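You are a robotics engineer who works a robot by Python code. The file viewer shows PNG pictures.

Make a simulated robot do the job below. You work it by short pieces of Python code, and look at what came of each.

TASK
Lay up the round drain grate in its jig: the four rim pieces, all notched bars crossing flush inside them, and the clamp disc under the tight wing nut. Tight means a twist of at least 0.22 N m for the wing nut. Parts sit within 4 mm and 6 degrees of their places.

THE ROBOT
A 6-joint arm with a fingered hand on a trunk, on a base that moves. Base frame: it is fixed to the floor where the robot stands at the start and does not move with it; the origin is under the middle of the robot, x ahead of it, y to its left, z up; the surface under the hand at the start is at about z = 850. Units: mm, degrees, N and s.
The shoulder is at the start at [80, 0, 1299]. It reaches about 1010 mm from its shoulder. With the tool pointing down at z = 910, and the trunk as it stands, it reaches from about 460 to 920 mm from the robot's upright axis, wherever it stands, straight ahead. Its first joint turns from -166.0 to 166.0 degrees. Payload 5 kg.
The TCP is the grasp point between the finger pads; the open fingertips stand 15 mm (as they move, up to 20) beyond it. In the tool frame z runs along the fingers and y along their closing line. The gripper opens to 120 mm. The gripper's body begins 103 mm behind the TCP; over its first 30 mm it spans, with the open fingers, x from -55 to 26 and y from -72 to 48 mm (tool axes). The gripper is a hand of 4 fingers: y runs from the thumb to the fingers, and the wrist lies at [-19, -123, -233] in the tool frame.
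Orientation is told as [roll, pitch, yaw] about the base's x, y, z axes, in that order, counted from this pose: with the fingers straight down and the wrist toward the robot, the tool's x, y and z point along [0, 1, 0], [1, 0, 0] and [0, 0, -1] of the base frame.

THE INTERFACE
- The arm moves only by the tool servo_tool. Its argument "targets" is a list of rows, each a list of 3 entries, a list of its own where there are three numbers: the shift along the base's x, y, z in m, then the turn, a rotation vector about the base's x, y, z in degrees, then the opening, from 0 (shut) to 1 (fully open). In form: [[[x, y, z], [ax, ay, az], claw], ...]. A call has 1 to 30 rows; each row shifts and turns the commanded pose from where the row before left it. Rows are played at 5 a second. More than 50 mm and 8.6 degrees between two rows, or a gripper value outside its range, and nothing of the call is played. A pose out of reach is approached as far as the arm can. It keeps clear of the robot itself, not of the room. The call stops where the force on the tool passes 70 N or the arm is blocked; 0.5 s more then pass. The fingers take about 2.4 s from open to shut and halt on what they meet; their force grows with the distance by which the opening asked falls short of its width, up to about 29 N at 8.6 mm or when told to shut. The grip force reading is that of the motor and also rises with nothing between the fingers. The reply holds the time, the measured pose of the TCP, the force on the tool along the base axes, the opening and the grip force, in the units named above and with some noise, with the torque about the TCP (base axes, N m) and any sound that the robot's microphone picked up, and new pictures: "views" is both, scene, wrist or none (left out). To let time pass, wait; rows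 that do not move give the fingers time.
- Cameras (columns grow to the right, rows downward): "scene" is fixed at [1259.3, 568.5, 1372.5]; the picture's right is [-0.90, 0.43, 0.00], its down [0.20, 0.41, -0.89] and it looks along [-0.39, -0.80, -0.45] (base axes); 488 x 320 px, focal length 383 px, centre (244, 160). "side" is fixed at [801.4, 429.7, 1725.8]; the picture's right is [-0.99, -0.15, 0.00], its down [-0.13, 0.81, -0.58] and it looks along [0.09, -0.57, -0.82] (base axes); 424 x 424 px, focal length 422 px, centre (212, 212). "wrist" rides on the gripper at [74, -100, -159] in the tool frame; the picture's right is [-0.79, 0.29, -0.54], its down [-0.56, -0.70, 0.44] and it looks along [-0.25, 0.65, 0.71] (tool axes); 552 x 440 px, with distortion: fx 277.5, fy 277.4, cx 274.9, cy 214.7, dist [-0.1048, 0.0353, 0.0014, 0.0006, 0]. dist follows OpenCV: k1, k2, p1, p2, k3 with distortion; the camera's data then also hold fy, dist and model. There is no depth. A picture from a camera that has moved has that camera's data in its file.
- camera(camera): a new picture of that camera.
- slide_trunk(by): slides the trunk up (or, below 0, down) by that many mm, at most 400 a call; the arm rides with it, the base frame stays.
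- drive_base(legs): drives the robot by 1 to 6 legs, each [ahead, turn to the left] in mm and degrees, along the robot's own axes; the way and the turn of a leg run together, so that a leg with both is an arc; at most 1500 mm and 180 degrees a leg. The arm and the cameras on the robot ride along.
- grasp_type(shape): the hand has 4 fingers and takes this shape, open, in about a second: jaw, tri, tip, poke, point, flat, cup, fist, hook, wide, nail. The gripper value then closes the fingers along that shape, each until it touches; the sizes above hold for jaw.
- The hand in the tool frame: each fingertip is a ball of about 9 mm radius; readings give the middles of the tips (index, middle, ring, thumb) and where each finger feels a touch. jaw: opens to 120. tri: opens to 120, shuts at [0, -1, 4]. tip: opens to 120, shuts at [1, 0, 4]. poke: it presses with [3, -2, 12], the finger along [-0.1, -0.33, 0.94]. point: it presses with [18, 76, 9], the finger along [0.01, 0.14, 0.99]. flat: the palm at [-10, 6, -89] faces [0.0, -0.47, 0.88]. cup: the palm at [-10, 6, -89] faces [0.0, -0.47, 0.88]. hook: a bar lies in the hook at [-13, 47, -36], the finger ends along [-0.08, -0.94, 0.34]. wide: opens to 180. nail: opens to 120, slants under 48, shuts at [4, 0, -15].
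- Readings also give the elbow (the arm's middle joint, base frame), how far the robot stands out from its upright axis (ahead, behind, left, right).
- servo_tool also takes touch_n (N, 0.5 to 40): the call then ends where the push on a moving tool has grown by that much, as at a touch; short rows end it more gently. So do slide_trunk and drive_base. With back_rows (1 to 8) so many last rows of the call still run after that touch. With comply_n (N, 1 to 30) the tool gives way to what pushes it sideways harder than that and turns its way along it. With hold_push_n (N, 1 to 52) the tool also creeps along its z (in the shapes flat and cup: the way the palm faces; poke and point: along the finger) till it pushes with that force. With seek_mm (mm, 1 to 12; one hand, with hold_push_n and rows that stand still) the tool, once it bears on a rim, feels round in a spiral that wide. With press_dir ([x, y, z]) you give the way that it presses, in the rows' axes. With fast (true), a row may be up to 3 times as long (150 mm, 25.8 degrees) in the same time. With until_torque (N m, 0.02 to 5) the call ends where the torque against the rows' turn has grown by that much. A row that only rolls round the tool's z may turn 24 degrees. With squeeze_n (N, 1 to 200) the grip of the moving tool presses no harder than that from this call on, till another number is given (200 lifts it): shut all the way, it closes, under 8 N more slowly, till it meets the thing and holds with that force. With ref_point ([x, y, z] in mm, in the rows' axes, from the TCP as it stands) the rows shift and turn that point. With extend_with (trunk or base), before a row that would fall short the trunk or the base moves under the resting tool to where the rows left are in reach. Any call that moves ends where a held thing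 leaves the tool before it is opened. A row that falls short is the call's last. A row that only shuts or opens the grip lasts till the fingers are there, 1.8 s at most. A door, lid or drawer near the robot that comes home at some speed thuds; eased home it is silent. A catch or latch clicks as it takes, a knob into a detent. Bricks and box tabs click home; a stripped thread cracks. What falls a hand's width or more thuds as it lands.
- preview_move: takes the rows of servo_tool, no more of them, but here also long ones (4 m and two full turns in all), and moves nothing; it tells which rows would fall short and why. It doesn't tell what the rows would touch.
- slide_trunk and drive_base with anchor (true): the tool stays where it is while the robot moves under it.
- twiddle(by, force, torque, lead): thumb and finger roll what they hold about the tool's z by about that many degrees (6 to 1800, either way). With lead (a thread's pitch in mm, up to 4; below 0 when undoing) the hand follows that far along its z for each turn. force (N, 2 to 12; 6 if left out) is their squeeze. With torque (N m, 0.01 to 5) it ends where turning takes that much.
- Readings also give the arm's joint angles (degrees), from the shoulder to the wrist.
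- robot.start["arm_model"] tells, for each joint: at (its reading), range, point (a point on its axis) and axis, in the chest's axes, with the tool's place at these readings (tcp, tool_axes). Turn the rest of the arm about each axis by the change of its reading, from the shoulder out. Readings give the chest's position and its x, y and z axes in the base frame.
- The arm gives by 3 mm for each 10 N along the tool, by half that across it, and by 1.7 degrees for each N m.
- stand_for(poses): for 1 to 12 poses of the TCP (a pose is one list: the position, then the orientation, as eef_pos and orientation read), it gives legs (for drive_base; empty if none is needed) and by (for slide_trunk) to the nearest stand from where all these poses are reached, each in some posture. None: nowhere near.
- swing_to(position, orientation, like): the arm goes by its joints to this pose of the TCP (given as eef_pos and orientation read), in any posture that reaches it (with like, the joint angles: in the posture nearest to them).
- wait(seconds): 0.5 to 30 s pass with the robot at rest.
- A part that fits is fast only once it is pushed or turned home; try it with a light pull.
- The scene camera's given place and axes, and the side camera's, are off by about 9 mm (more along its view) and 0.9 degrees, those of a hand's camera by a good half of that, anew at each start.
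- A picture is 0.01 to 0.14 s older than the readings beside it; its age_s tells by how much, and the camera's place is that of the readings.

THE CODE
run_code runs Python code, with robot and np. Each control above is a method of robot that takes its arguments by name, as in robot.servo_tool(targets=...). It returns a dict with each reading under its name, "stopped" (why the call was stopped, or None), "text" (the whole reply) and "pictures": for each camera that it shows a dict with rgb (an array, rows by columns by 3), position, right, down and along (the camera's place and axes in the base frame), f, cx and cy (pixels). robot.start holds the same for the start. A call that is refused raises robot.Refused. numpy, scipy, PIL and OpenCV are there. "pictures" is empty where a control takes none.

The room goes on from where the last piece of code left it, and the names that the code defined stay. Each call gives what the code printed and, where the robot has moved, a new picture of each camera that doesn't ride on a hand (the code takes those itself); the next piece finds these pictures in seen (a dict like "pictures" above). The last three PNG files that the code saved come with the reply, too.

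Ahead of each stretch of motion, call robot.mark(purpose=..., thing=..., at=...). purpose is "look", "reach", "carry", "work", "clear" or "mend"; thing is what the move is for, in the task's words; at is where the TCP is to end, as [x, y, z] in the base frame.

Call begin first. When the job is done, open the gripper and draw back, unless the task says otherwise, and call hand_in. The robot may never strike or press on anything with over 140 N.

Request:
begin()

```text
The code runs in /workdir/runs/start0.
clock: 0.0
eef_pos: [683.2, -207.3, 1098.6]
orientation: [0.0, 0.0, 0.0]
contact_force: [-0.6, 0.2, 0.4]
moment: [-0.04, 0.0, -0.01]
finger_gap: 119.5
finger_force: 0.1
shape: jaw
fingertips: [[7.8, 68.1, 4.3], [-14.3, 68.8, 5.4], [-35.6, 68.7, 0.0], [0.4, -69.2, 1.3]]
joint angles: [25.2, 48.2, 0.0, 102.1, 16.4, -115.0, -13.5]
elbow: [379.7, -141.1, 1054.4]
trunk travel left (down, up): [-578.0, 262.0]
robot x, y, heading: [-1.4, 1.2, 0.2]
stands out: [776.0, 296.0, 338.0, 338.0]
chest position: [-0.7, -0.0, 1299.2]
chest axes: [[1.0, 0.0, -0.0001], [0.0, 1.0, 0.0001], [0.0001, -0.0001, 1.0]]
at 0 s; pictures: scene, side
```

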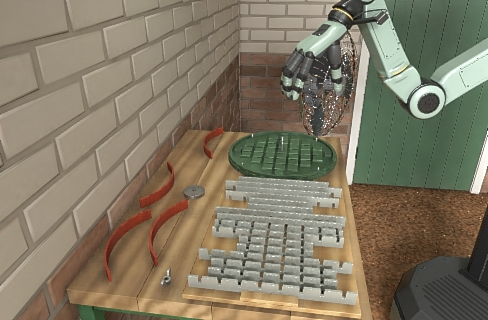

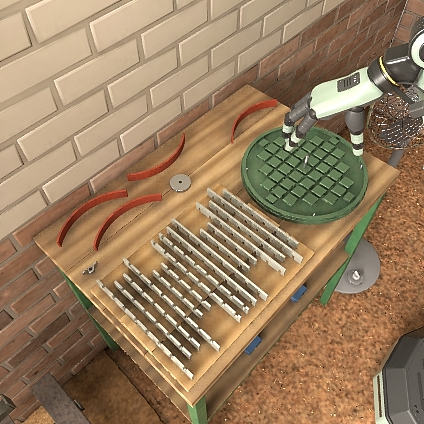

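```python
import numpy as np, cv2
from PIL import Image
print(robot.start.keys())
print(robot.start['text'] if 'text' in robot.start else '')
print(robot.start['arm_model'])
for k,v in robot.start['pictures'].items():
    print(k,{a:(b if a!='rgb' else b.shape) for a,b in v.items()})
def up(rgb,s=3,box=None):
    im=Image.fromarray(np.asarray(rgb).astype(np.uint8))
    if box: im=im.crop(box)
    return im.resize((int(im.width*s),int(im.height*s)),Image.LANCZOS)
w=robot.camera(camera='wrist')
print(w['text'])
print({a:(b if a!='rgb' else b.shape) for a,b in w['pictures']['wrist'].items()})
up(w['pictures']['wrist']['rgb'],2).save('w0.png')
up(robot.start['pictures']['scene']['rgb'],4,(60,100,380,320)).save('sc0.png')
up(robot.start['pictures']['side']['rgb'],3.5,(20,70,410,424)).save('si0.png')
```

```text
dict_keys(['stopped', 'text', 'clock', 'eef_pos', 'orientation', 'contact_force', 'moment', 'finger_gap', 'finger_force', 'shape', 'fingertips', 'joint angles', 'elbow', 'trunk travel left (down, up)', 'robot x, y, heading', 'stands out', 'chest position', 'chest axes', 'pictures', 'arm_model'])
clock: 0.0
eef_pos: [683.2, -207.3, 1098.6]
orientation: [0.0, 0.0, 0.0]
contact_force: [-0.6, 0.2, 0.4]
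moment: [-0.04, 0.0, -0.01]
finger_gap: 119.5
finger_force: 0.1
shape: jaw
fingertips: [[7.8, 68.1, 4.3], [-14.3, 68.8, 5.4], [-35.6, 68.7, 0.0], [0.4, -69.2, 1.3]]
joint angles: [25.2, 48.2, 0.0, 102.1, 16.4, -115.0, -13.5]
elbow: [379.7, -141.1, 1054.4]
trunk travel left (down, up): [-578.0, 262.0]
robot x, y, heading: [-1.4, 1.2, 0.2]
stands out: [776.0, 296.0, 338.0, 338.0]
chest position: [-0.7, -0.0, 1299.2]
chest axes: [[1.0, 0.0, -0.0001], [0.0, 1.0, 0.0001], [0.0001, -0.0001, 1.0]]
{'at': [25.16, 48.15, 0.0, 102.05, 16.38, -114.98, -13.49], 'range': [[-164.0, 164.0], [-66.0, 124.0], [0.0, 0.0], [2.0, 147.0], [-164.0, 164.0], [-115.0, 115.0], [-172.0, 172.0]], 'point': [[79.9, 0.1, 105.1], [79.9, 0.1, 0.1], [162.2, -38.6, -81.4], [377.7, -139.8, -242.7], [457.1, -177.1, -167.5], [561.0, -225.9, 33.1], [603.1, -225.9, -22.8]], 'axis': [[0.0001, -0.0001, -1.0], [-0.4252, -0.9051, 0.0], [0.0, 0.0, 0.0], [-0.4252, -0.9051, 0.0], [0.4497, -0.2112, 0.8679], [-0.1865, -0.9724, -0.1401], [0.6019, -0.0004, -0.7986]], 'slides': [False, False, False, False, False, False, False], 'tcp': [683.9, -206.6, -199.9], 'tool_axes': [[0.0002, 1.0, -0.0004], [1.0, -0.0002, 0.0001], [0.0001, -0.0004, -1.0]]}
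scene {'position': array([1259.3,  568.5, 1372.5]), 'right': array([-0.9015,  0.4328,  0.    ]), 'down': array([ 0.195 ,  0.4063, -0.8927]), 'along': array([-0.3863, -0.8048, -0.4507]), 'f': 382.6, 'cx': 244.0, 'cy': 160.0, 'age_s': 0.085, 'rgb': (320, 488, 3)}
wrist {'position': array([ 583.4, -132.8, 1257.8]), 'right': array([ 0.289 , -0.7887,  0.5426]), 'down': array([-0.6995, -0.5609, -0.4427]), 'along': array([ 0.6536, -0.2517, -0.7138]), 'f': 277.5, 'cx': 274.9, 'cy': 214.7, 'fy': 277.4, 'dist': array([-0.1048,  0.0353,  0.0014,  0.0006,  0.    ]), 'model': 'radial', 'age_s': 0.103, 'rgb': (440, 552, 3)}
side {'position': array([ 801.4,  429.7, 1725.8]), 'right': array([-0.9881, -0.1537,  0.    ]), 'down': array([-0.1254,  0.8063, -0.5781]), 'along': array([ 0.0889, -0.5712, -0.816 ]), 'f': 422.5, 'cx': 212.0, 'cy': 212.0, 'age_s': 0.101, 'rgb': (424, 424, 3)}
taken
{'position': array([ 583.4, -132.8, 1257.8]), 'right': array([ 0.289 , -0.7887,  0.5426]), 'down': array([-0.6995, -0.5609, -0.4427]), 'along': array([ 0.6536, -0.2517, -0.7138]), 'f': 277.5, 'cx': 274.9, 'cy': 214.7, 'fy': 277.4, 'dist': array([-0.1048,  0.0353,  0.0014,  0.0006,  0.    ]), 'model': 'radial', 'age_s': 0.103, 'rgb': (440, 552, 3)}
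at 0 s; pictures: w0.png, sc0.png, si0.png
```

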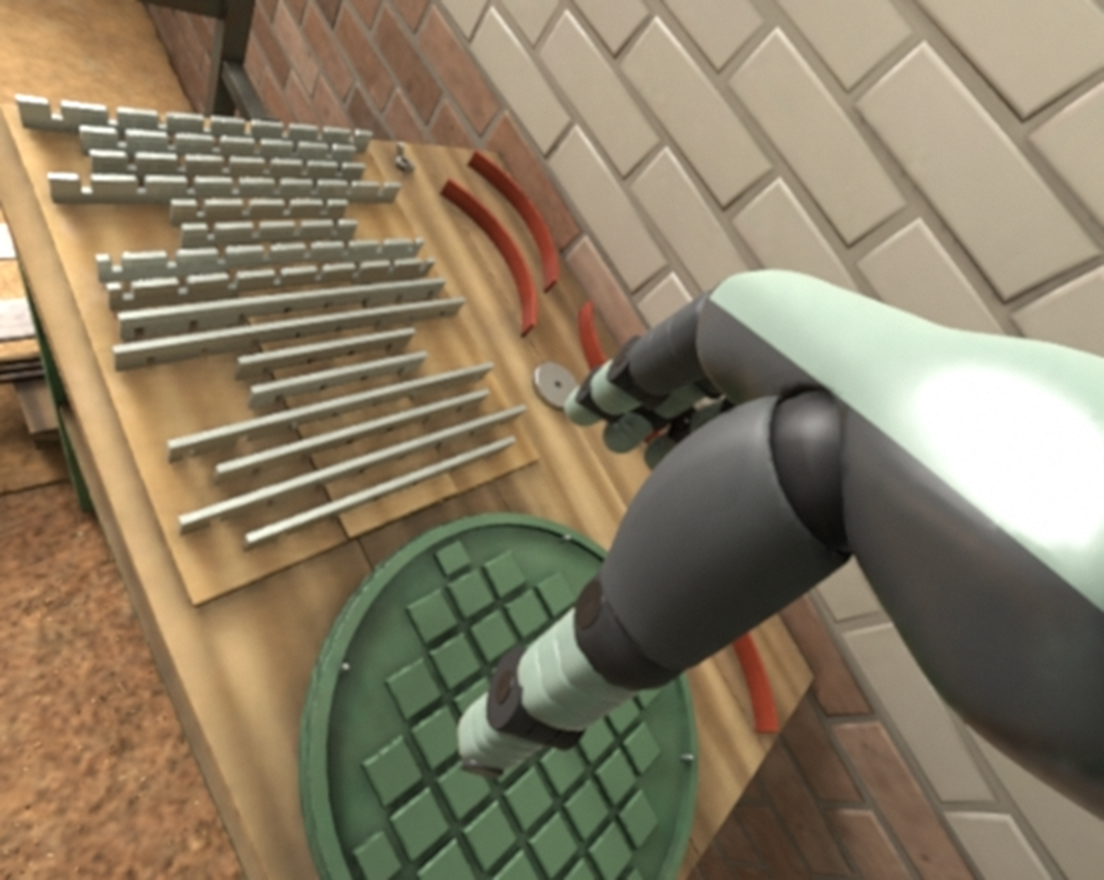

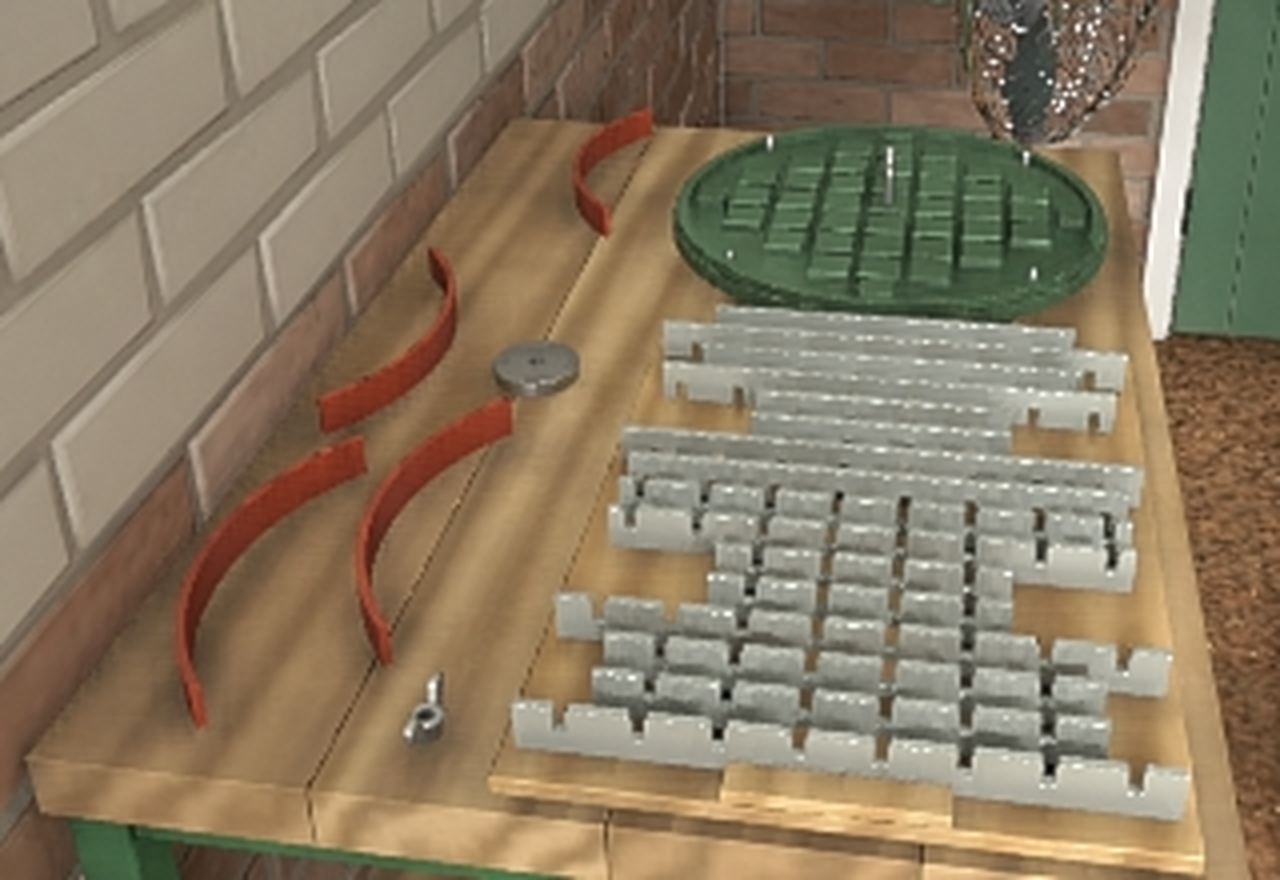

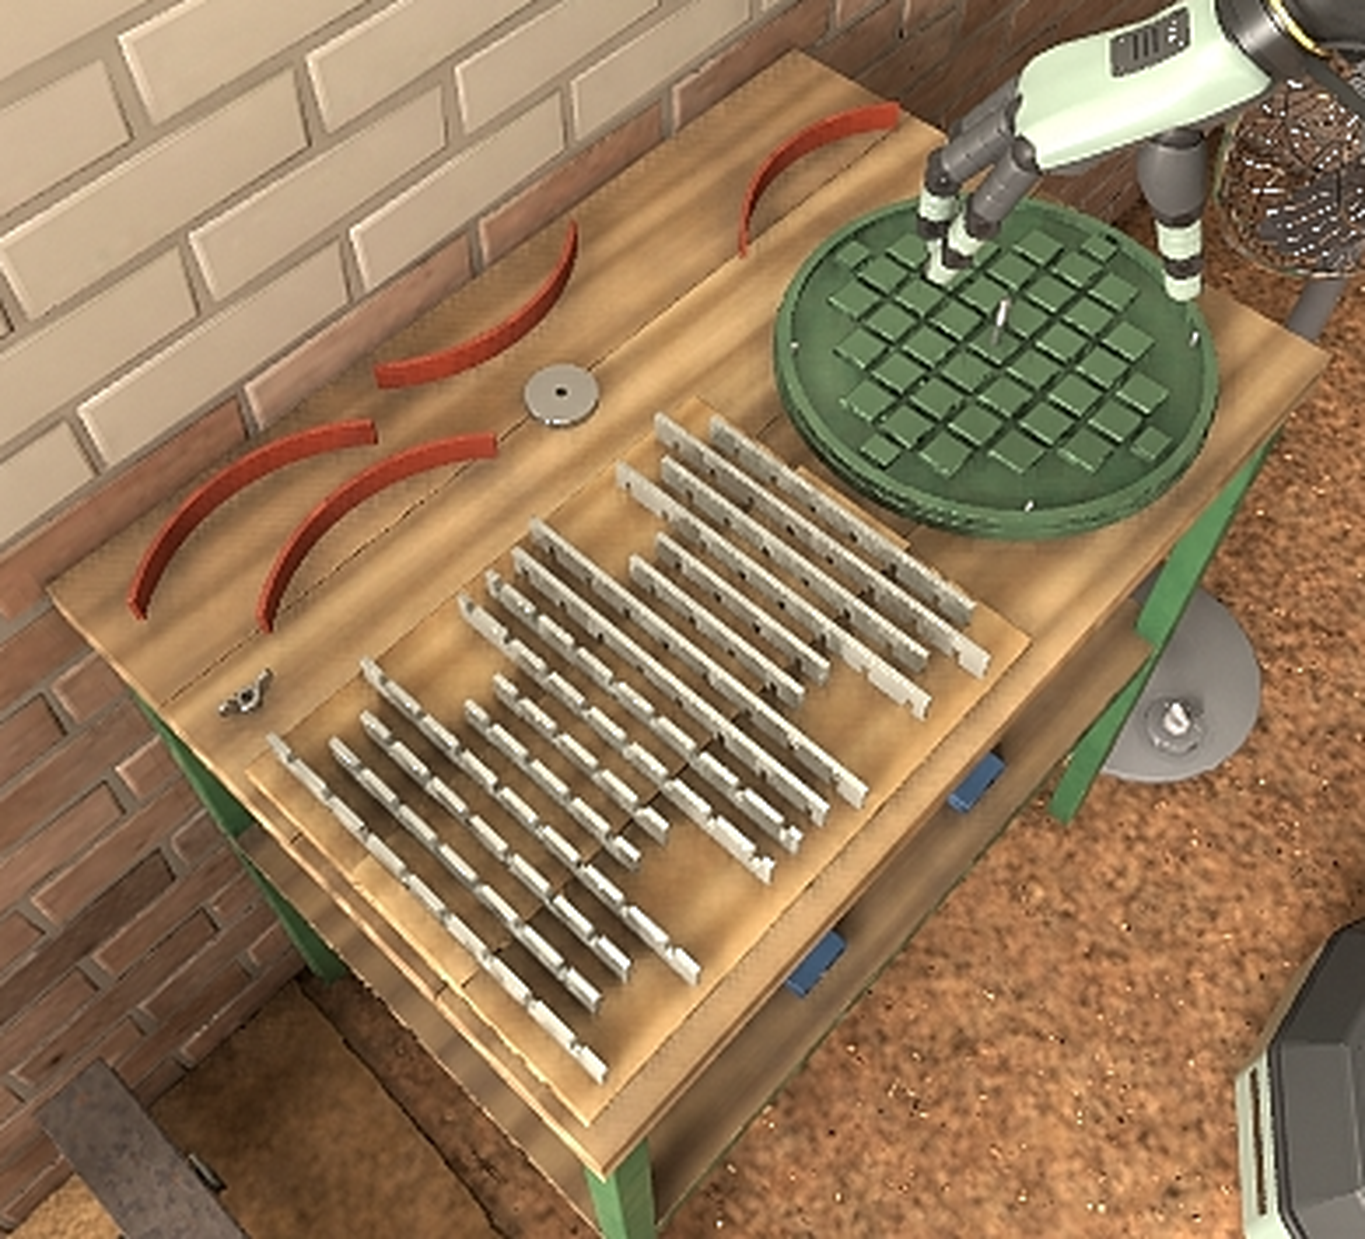

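```python
import time, pickle
def grab(cam,n=6):
    ims=[];
    for i in range(n):
        r=robot.camera(camera=cam); p=r['pictures'][cam]; ims.append(np.asarray(p['rgb']).astype(np.float32))
    q=dict(p); q['rgb']=np.mean(ims,0); q['std']=float(np.std(ims,0).mean()); q['read']={k:v for k,v in r.items() if k not in('pictures',)}
    return q
t=time.time()
P0={c:grab(c,8) for c in ['scene','side','wrist']}
print(time.time()-t,[P0[c]['std'] for c in P0])
print(P0['wrist']['read'])
def upf(rgb,s=3,box=None,interp=cv2.INTER_CUBIC):
    a=np.asarray(rgb,np.float32)
    if box: a=a[box[1]:box[3],box[0]:box[2]]
    a=cv2.resize(a,None,fx=s,fy=s,interpolation=interp)
    return np.clip(a,0,255).astype(np.uint8)
def save(a,n): Image.fromarray(a).save(n)
save(upf(P0['side']['rgb'],8,(230,115,380,235)),'a.png')
save(upf(P0['scene']['rgb'],9,(220,120,345,190)),'b.png')
save(upf(P0['wrist']['rgb'],5,(140,240,400,440)),'c.png')
```

```text
7.989861011505127 [0.6913150548934937, 0.7631284594535828, 5.218729019165039]
{'stopped': None, 'text': 'taken', 'taken': ''}
at 0 s; pictures: a.png, b.png, c.png
```

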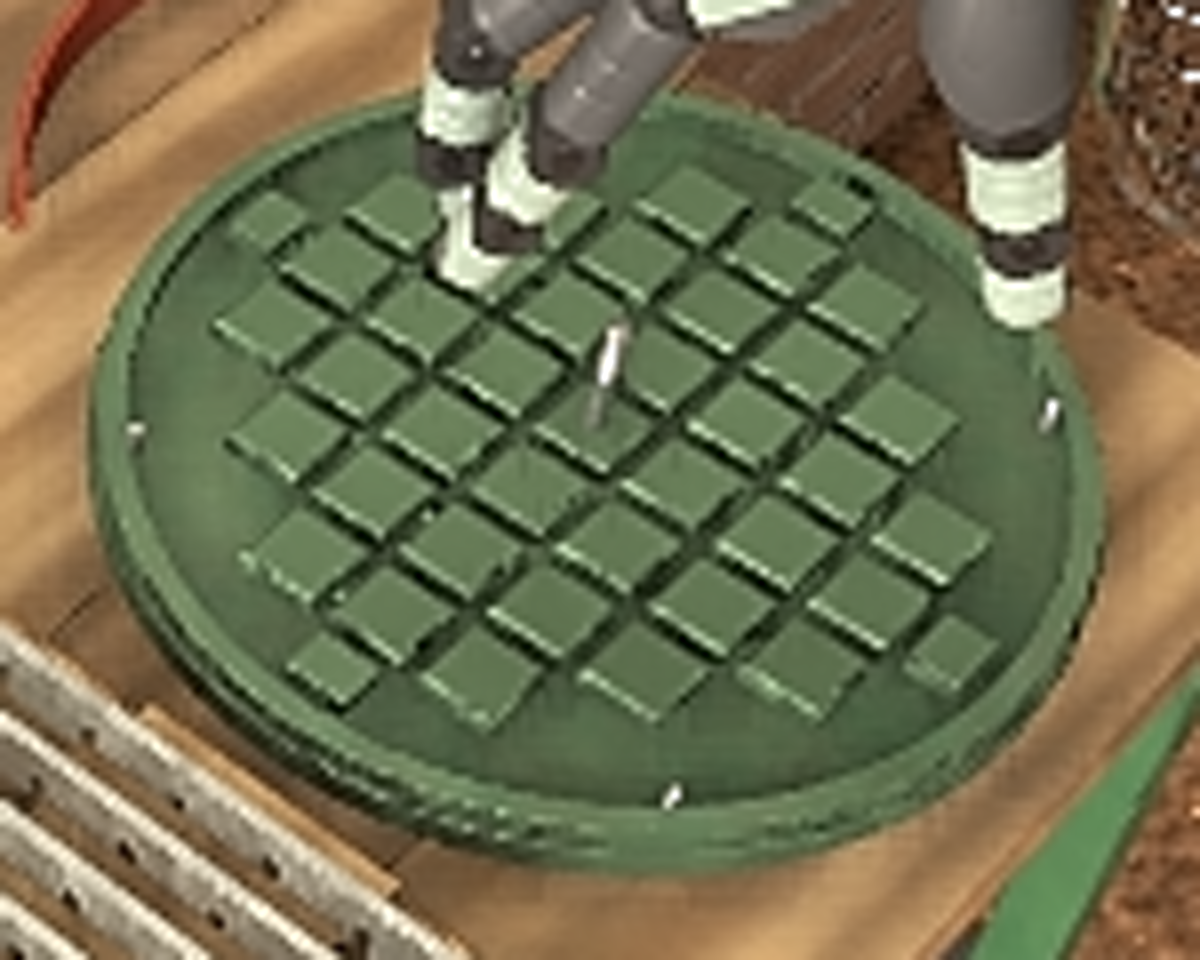

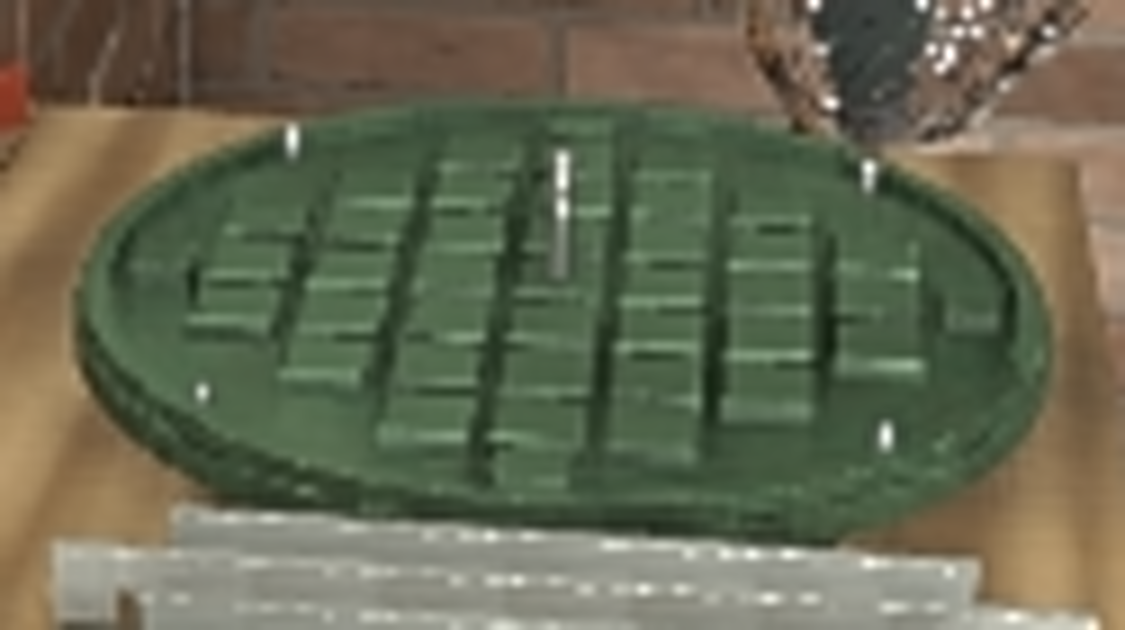

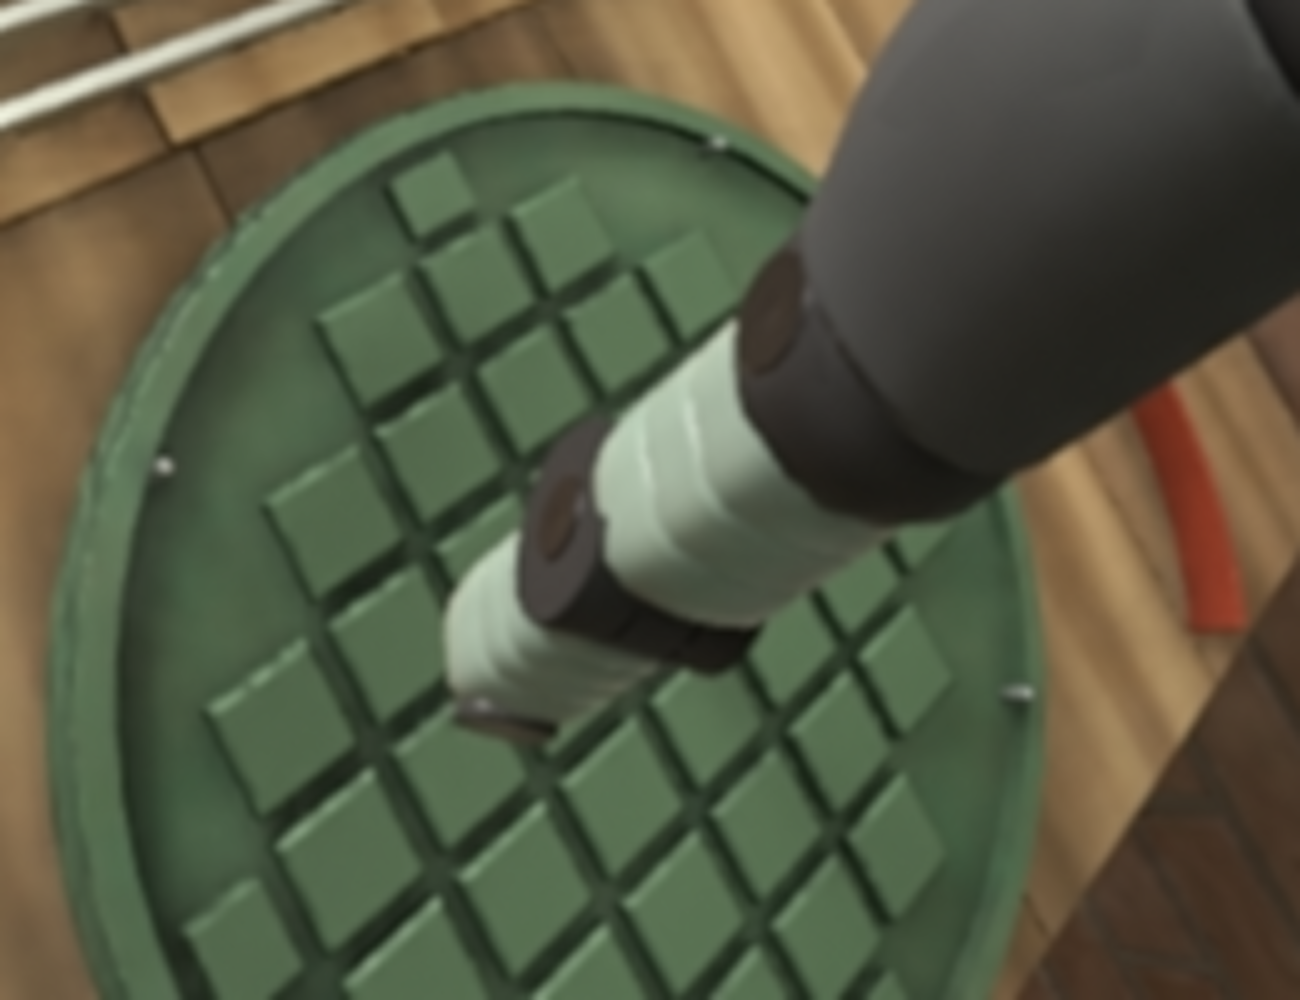

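```python
from scipy.spatial.transform import Rotation as Rot
from scipy.optimize import least_squares
def camR(c): 
    R=np.array([c['right'],c['down'],c['along']],float)
    u,s,vt=np.linalg.svd(R); return u@vt
def proj(c,X):
    X=np.atleast_2d(np.asarray(X,float)); R=camR(c)
    Y=(X-np.asarray(c['position'],float))@R.T
    x=Y[:,0]/Y[:,2]; y=Y[:,1]/Y[:,2]
    if 'dist' in c:
        k1,k2,p1,p2,k3=c['dist']; r2=x*x+y*y; d=1+k1*r2+k2*r2*r2+k3*r2**3
        x,y=x*d+2*p1*x*y+p2*(r2+2*x*x), y*d+p1*(r2+2*y*y)+2*p2*x*y
    return np.stack([c['f']*x+c['cx'],c.get('fy',c['f'])*y+c['cy']],1)
def ray(c,uv):
    uv=np.atleast_2d(np.asarray(uv,float))
    x=(uv[:,0]-c['cx'])/c['f']; y=(uv[:,1]-c['cy'])/c.get('fy',c['f'])
    if 'dist' in c:
        k1,k2,p1,p2,k3=c['dist']; x0,y0=x.copy(),y.copy()
        for i in range(30):
            r2=x*x+y*y; d=1+k1*r2+k2*r2*r2+k3*r2**3
            x,y=(x0-2*p1*x*y-p2*(r2+2*x*x))/d,(y0-p1*(r2+2*y*y)-2*p2*x*y)/d
    D=np.stack([x,y,np.ones_like(x)],1)@camR(c)
    return D/np.linalg.norm(D,axis=1,keepdims=True)
def back(c,uv,z):
    D=ray(c,uv); p=np.asarray(c['position'],float); t=(z-p[2])/D[:,2]
    return p+D*t[:,None]
def ortho(c,z,x0,x1,y0,y1,s=1.5,grid=50):
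    # picture: up = +x, left = +y
    H=int((x1-x0)*s);W=int((y1-y0)*s)
    xs=x1-(np.arange(H)+.5)/s; ys=y1-(np.arange(W)+.5)/s
    X,Y=np.meshgrid(xs,ys,indexing='ij')
    Pw=np.stack([X.ravel(),Y.ravel(),np.full(X.size,z)],1)
    uv=proj(c,Pw).astype(np.float32)
    im=cv2.remap(np.asarray(c['rgb'],np.float32),uv[:,0].reshape(H,W),uv[:,1].reshape(H,W),cv2.INTER_CUBIC)
    im=np.ascontiguousarray(np.clip(im,0,255).astype(np.uint8))
    if grid:
        for x in np.arange(np.ceil(x0/grid)*grid,x1,grid):
            r=int((x1-x)*s); cv2.line(im,(0,r),(12,r),(0,0,255),1); cv2.putText(im,str(int(x)),(14,r+4),0,0.4,(0,0,255),1)
            for y in np.arange(np.ceil(y0/grid)*grid,y1,grid):
                cv2.drawMarker(im,(int((y1-y)*s),r),(0,0,255),cv2.MARKER_CROSS,5,1)
        for y in np.arange(np.ceil(y0/grid)*grid,y1,grid):
            q=int((y1-y)*s); cv2.putText(im,str(int(y)),(q-12,12),0,0.4,(0,0,255),1)
    return im
for n,c in zip('abc',['side','scene','wrist']):
    save(ortho(P0[c],865,350,1150,-500,550,1.3),n+'.png')
```

```text
at 0 s; pictures: a.png, b.png, c.png
```

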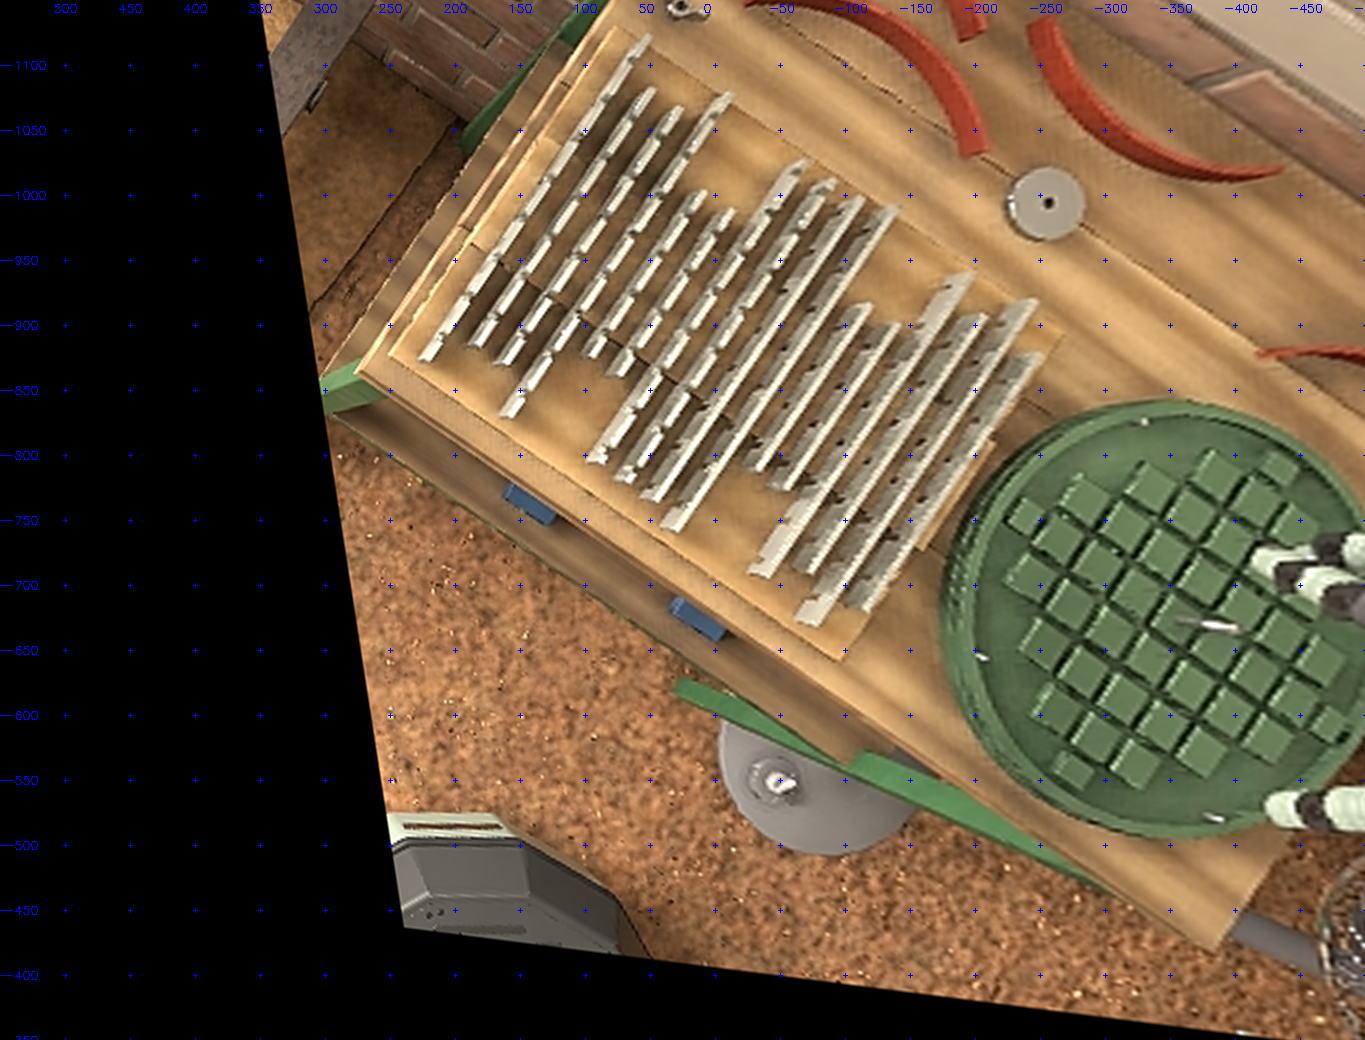

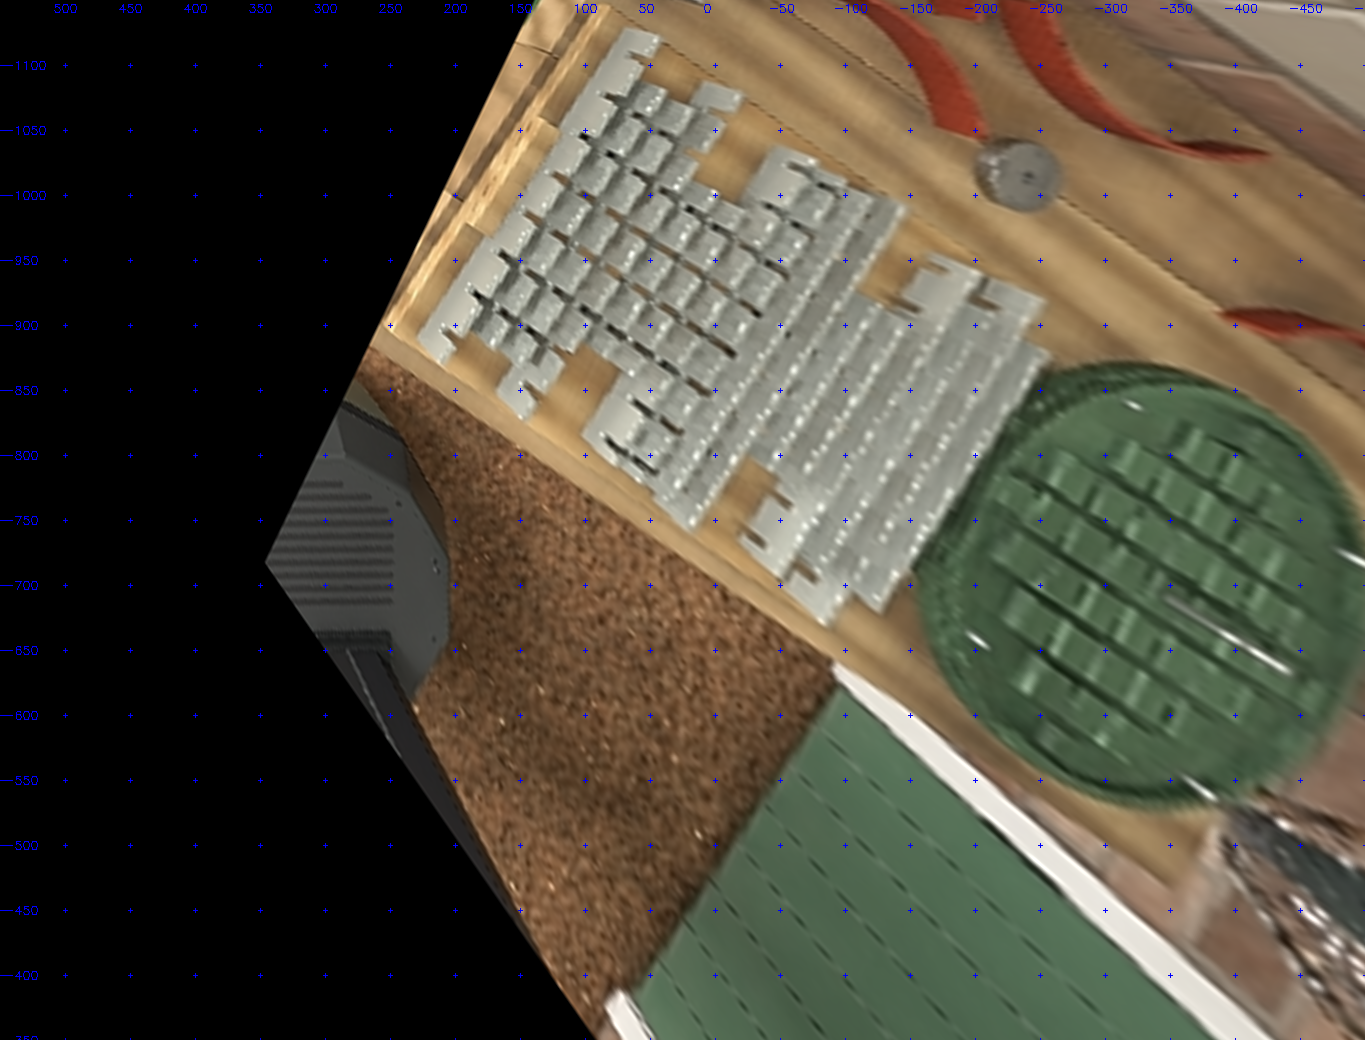

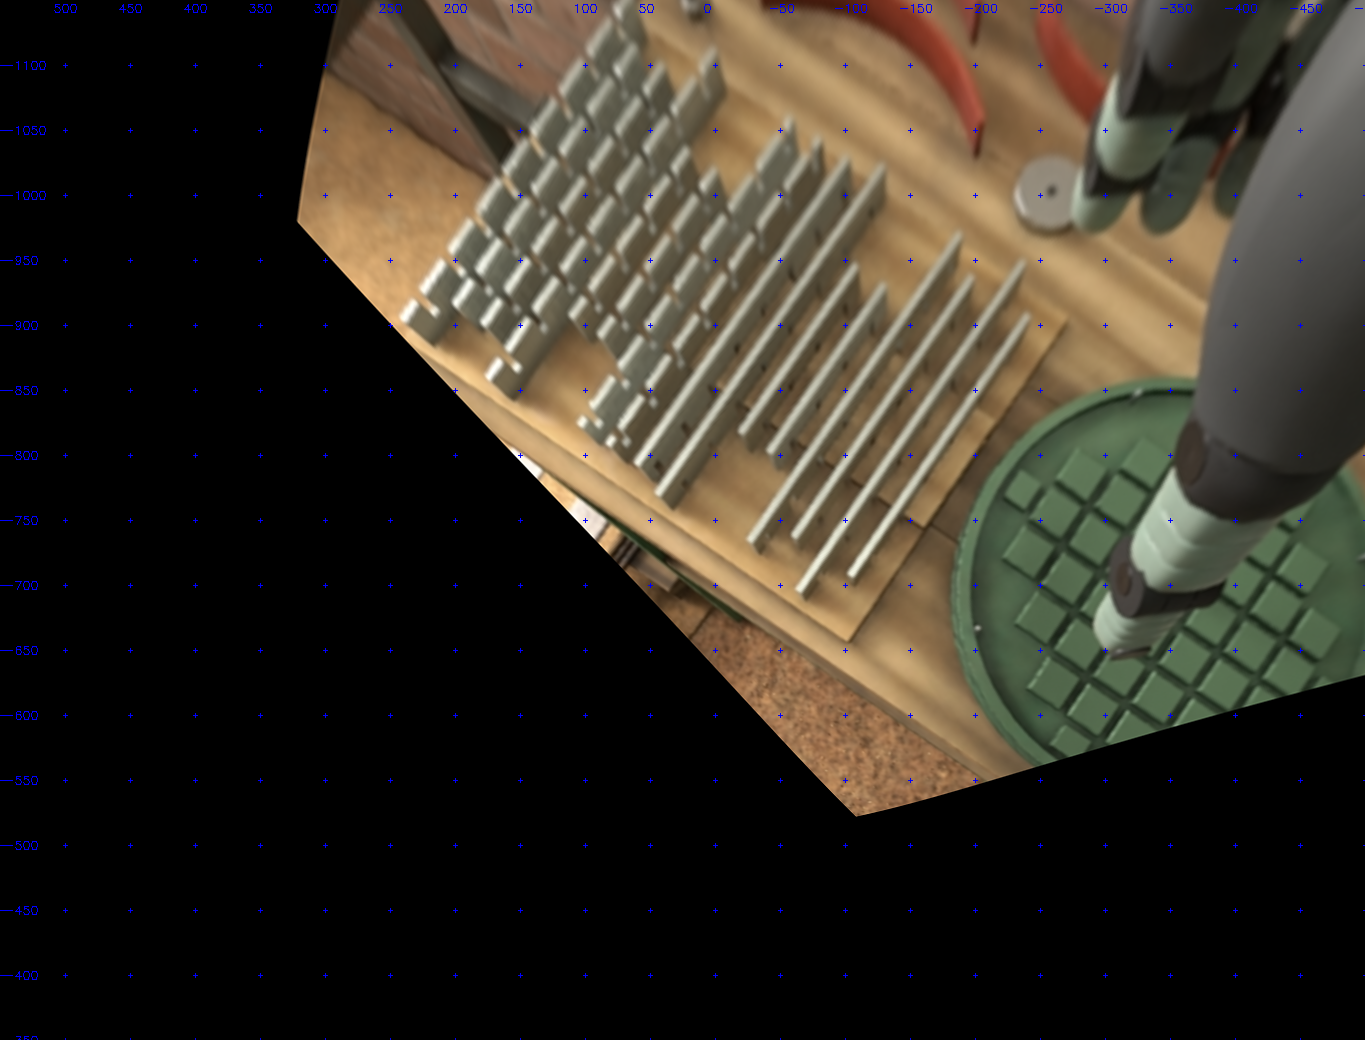

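```python
P0['wrist']=grab('wrist',24)
save(upf(P0['scene']['rgb'],7,(180,170,370,320)),'a.png')
save(upf(P0['wrist']['rgb'],5,(0,35,280,310)),'b.png')
save(upf(P0['side']['rgb'],6,(75,175,320,400)),'c.png')
for i in range(4):
    r=robot.camera(camera='wrist'); p=r['pictures']['wrist']; print(p['position'],p['along'],p['right'])
```

```text
[ 583.4 -132.8 1257.8] [ 0.6536 -0.2517 -0.7138] [ 0.289  -0.7887  0.5426]
[ 583.4 -132.8 1257.8] [ 0.6536 -0.2517 -0.7138] [ 0.289  -0.7887  0.5426]
[ 583.4 -132.8 1257.8] [ 0.6536 -0.2517 -0.7138] [ 0.289  -0.7887  0.5426]
[ 583.4 -132.8 1257.8] [ 0.6536 -0.2517 -0.7138] [ 0.289  -0.7887  0.5426]
at 0 s; pictures: a.png, b.png, c.png
```

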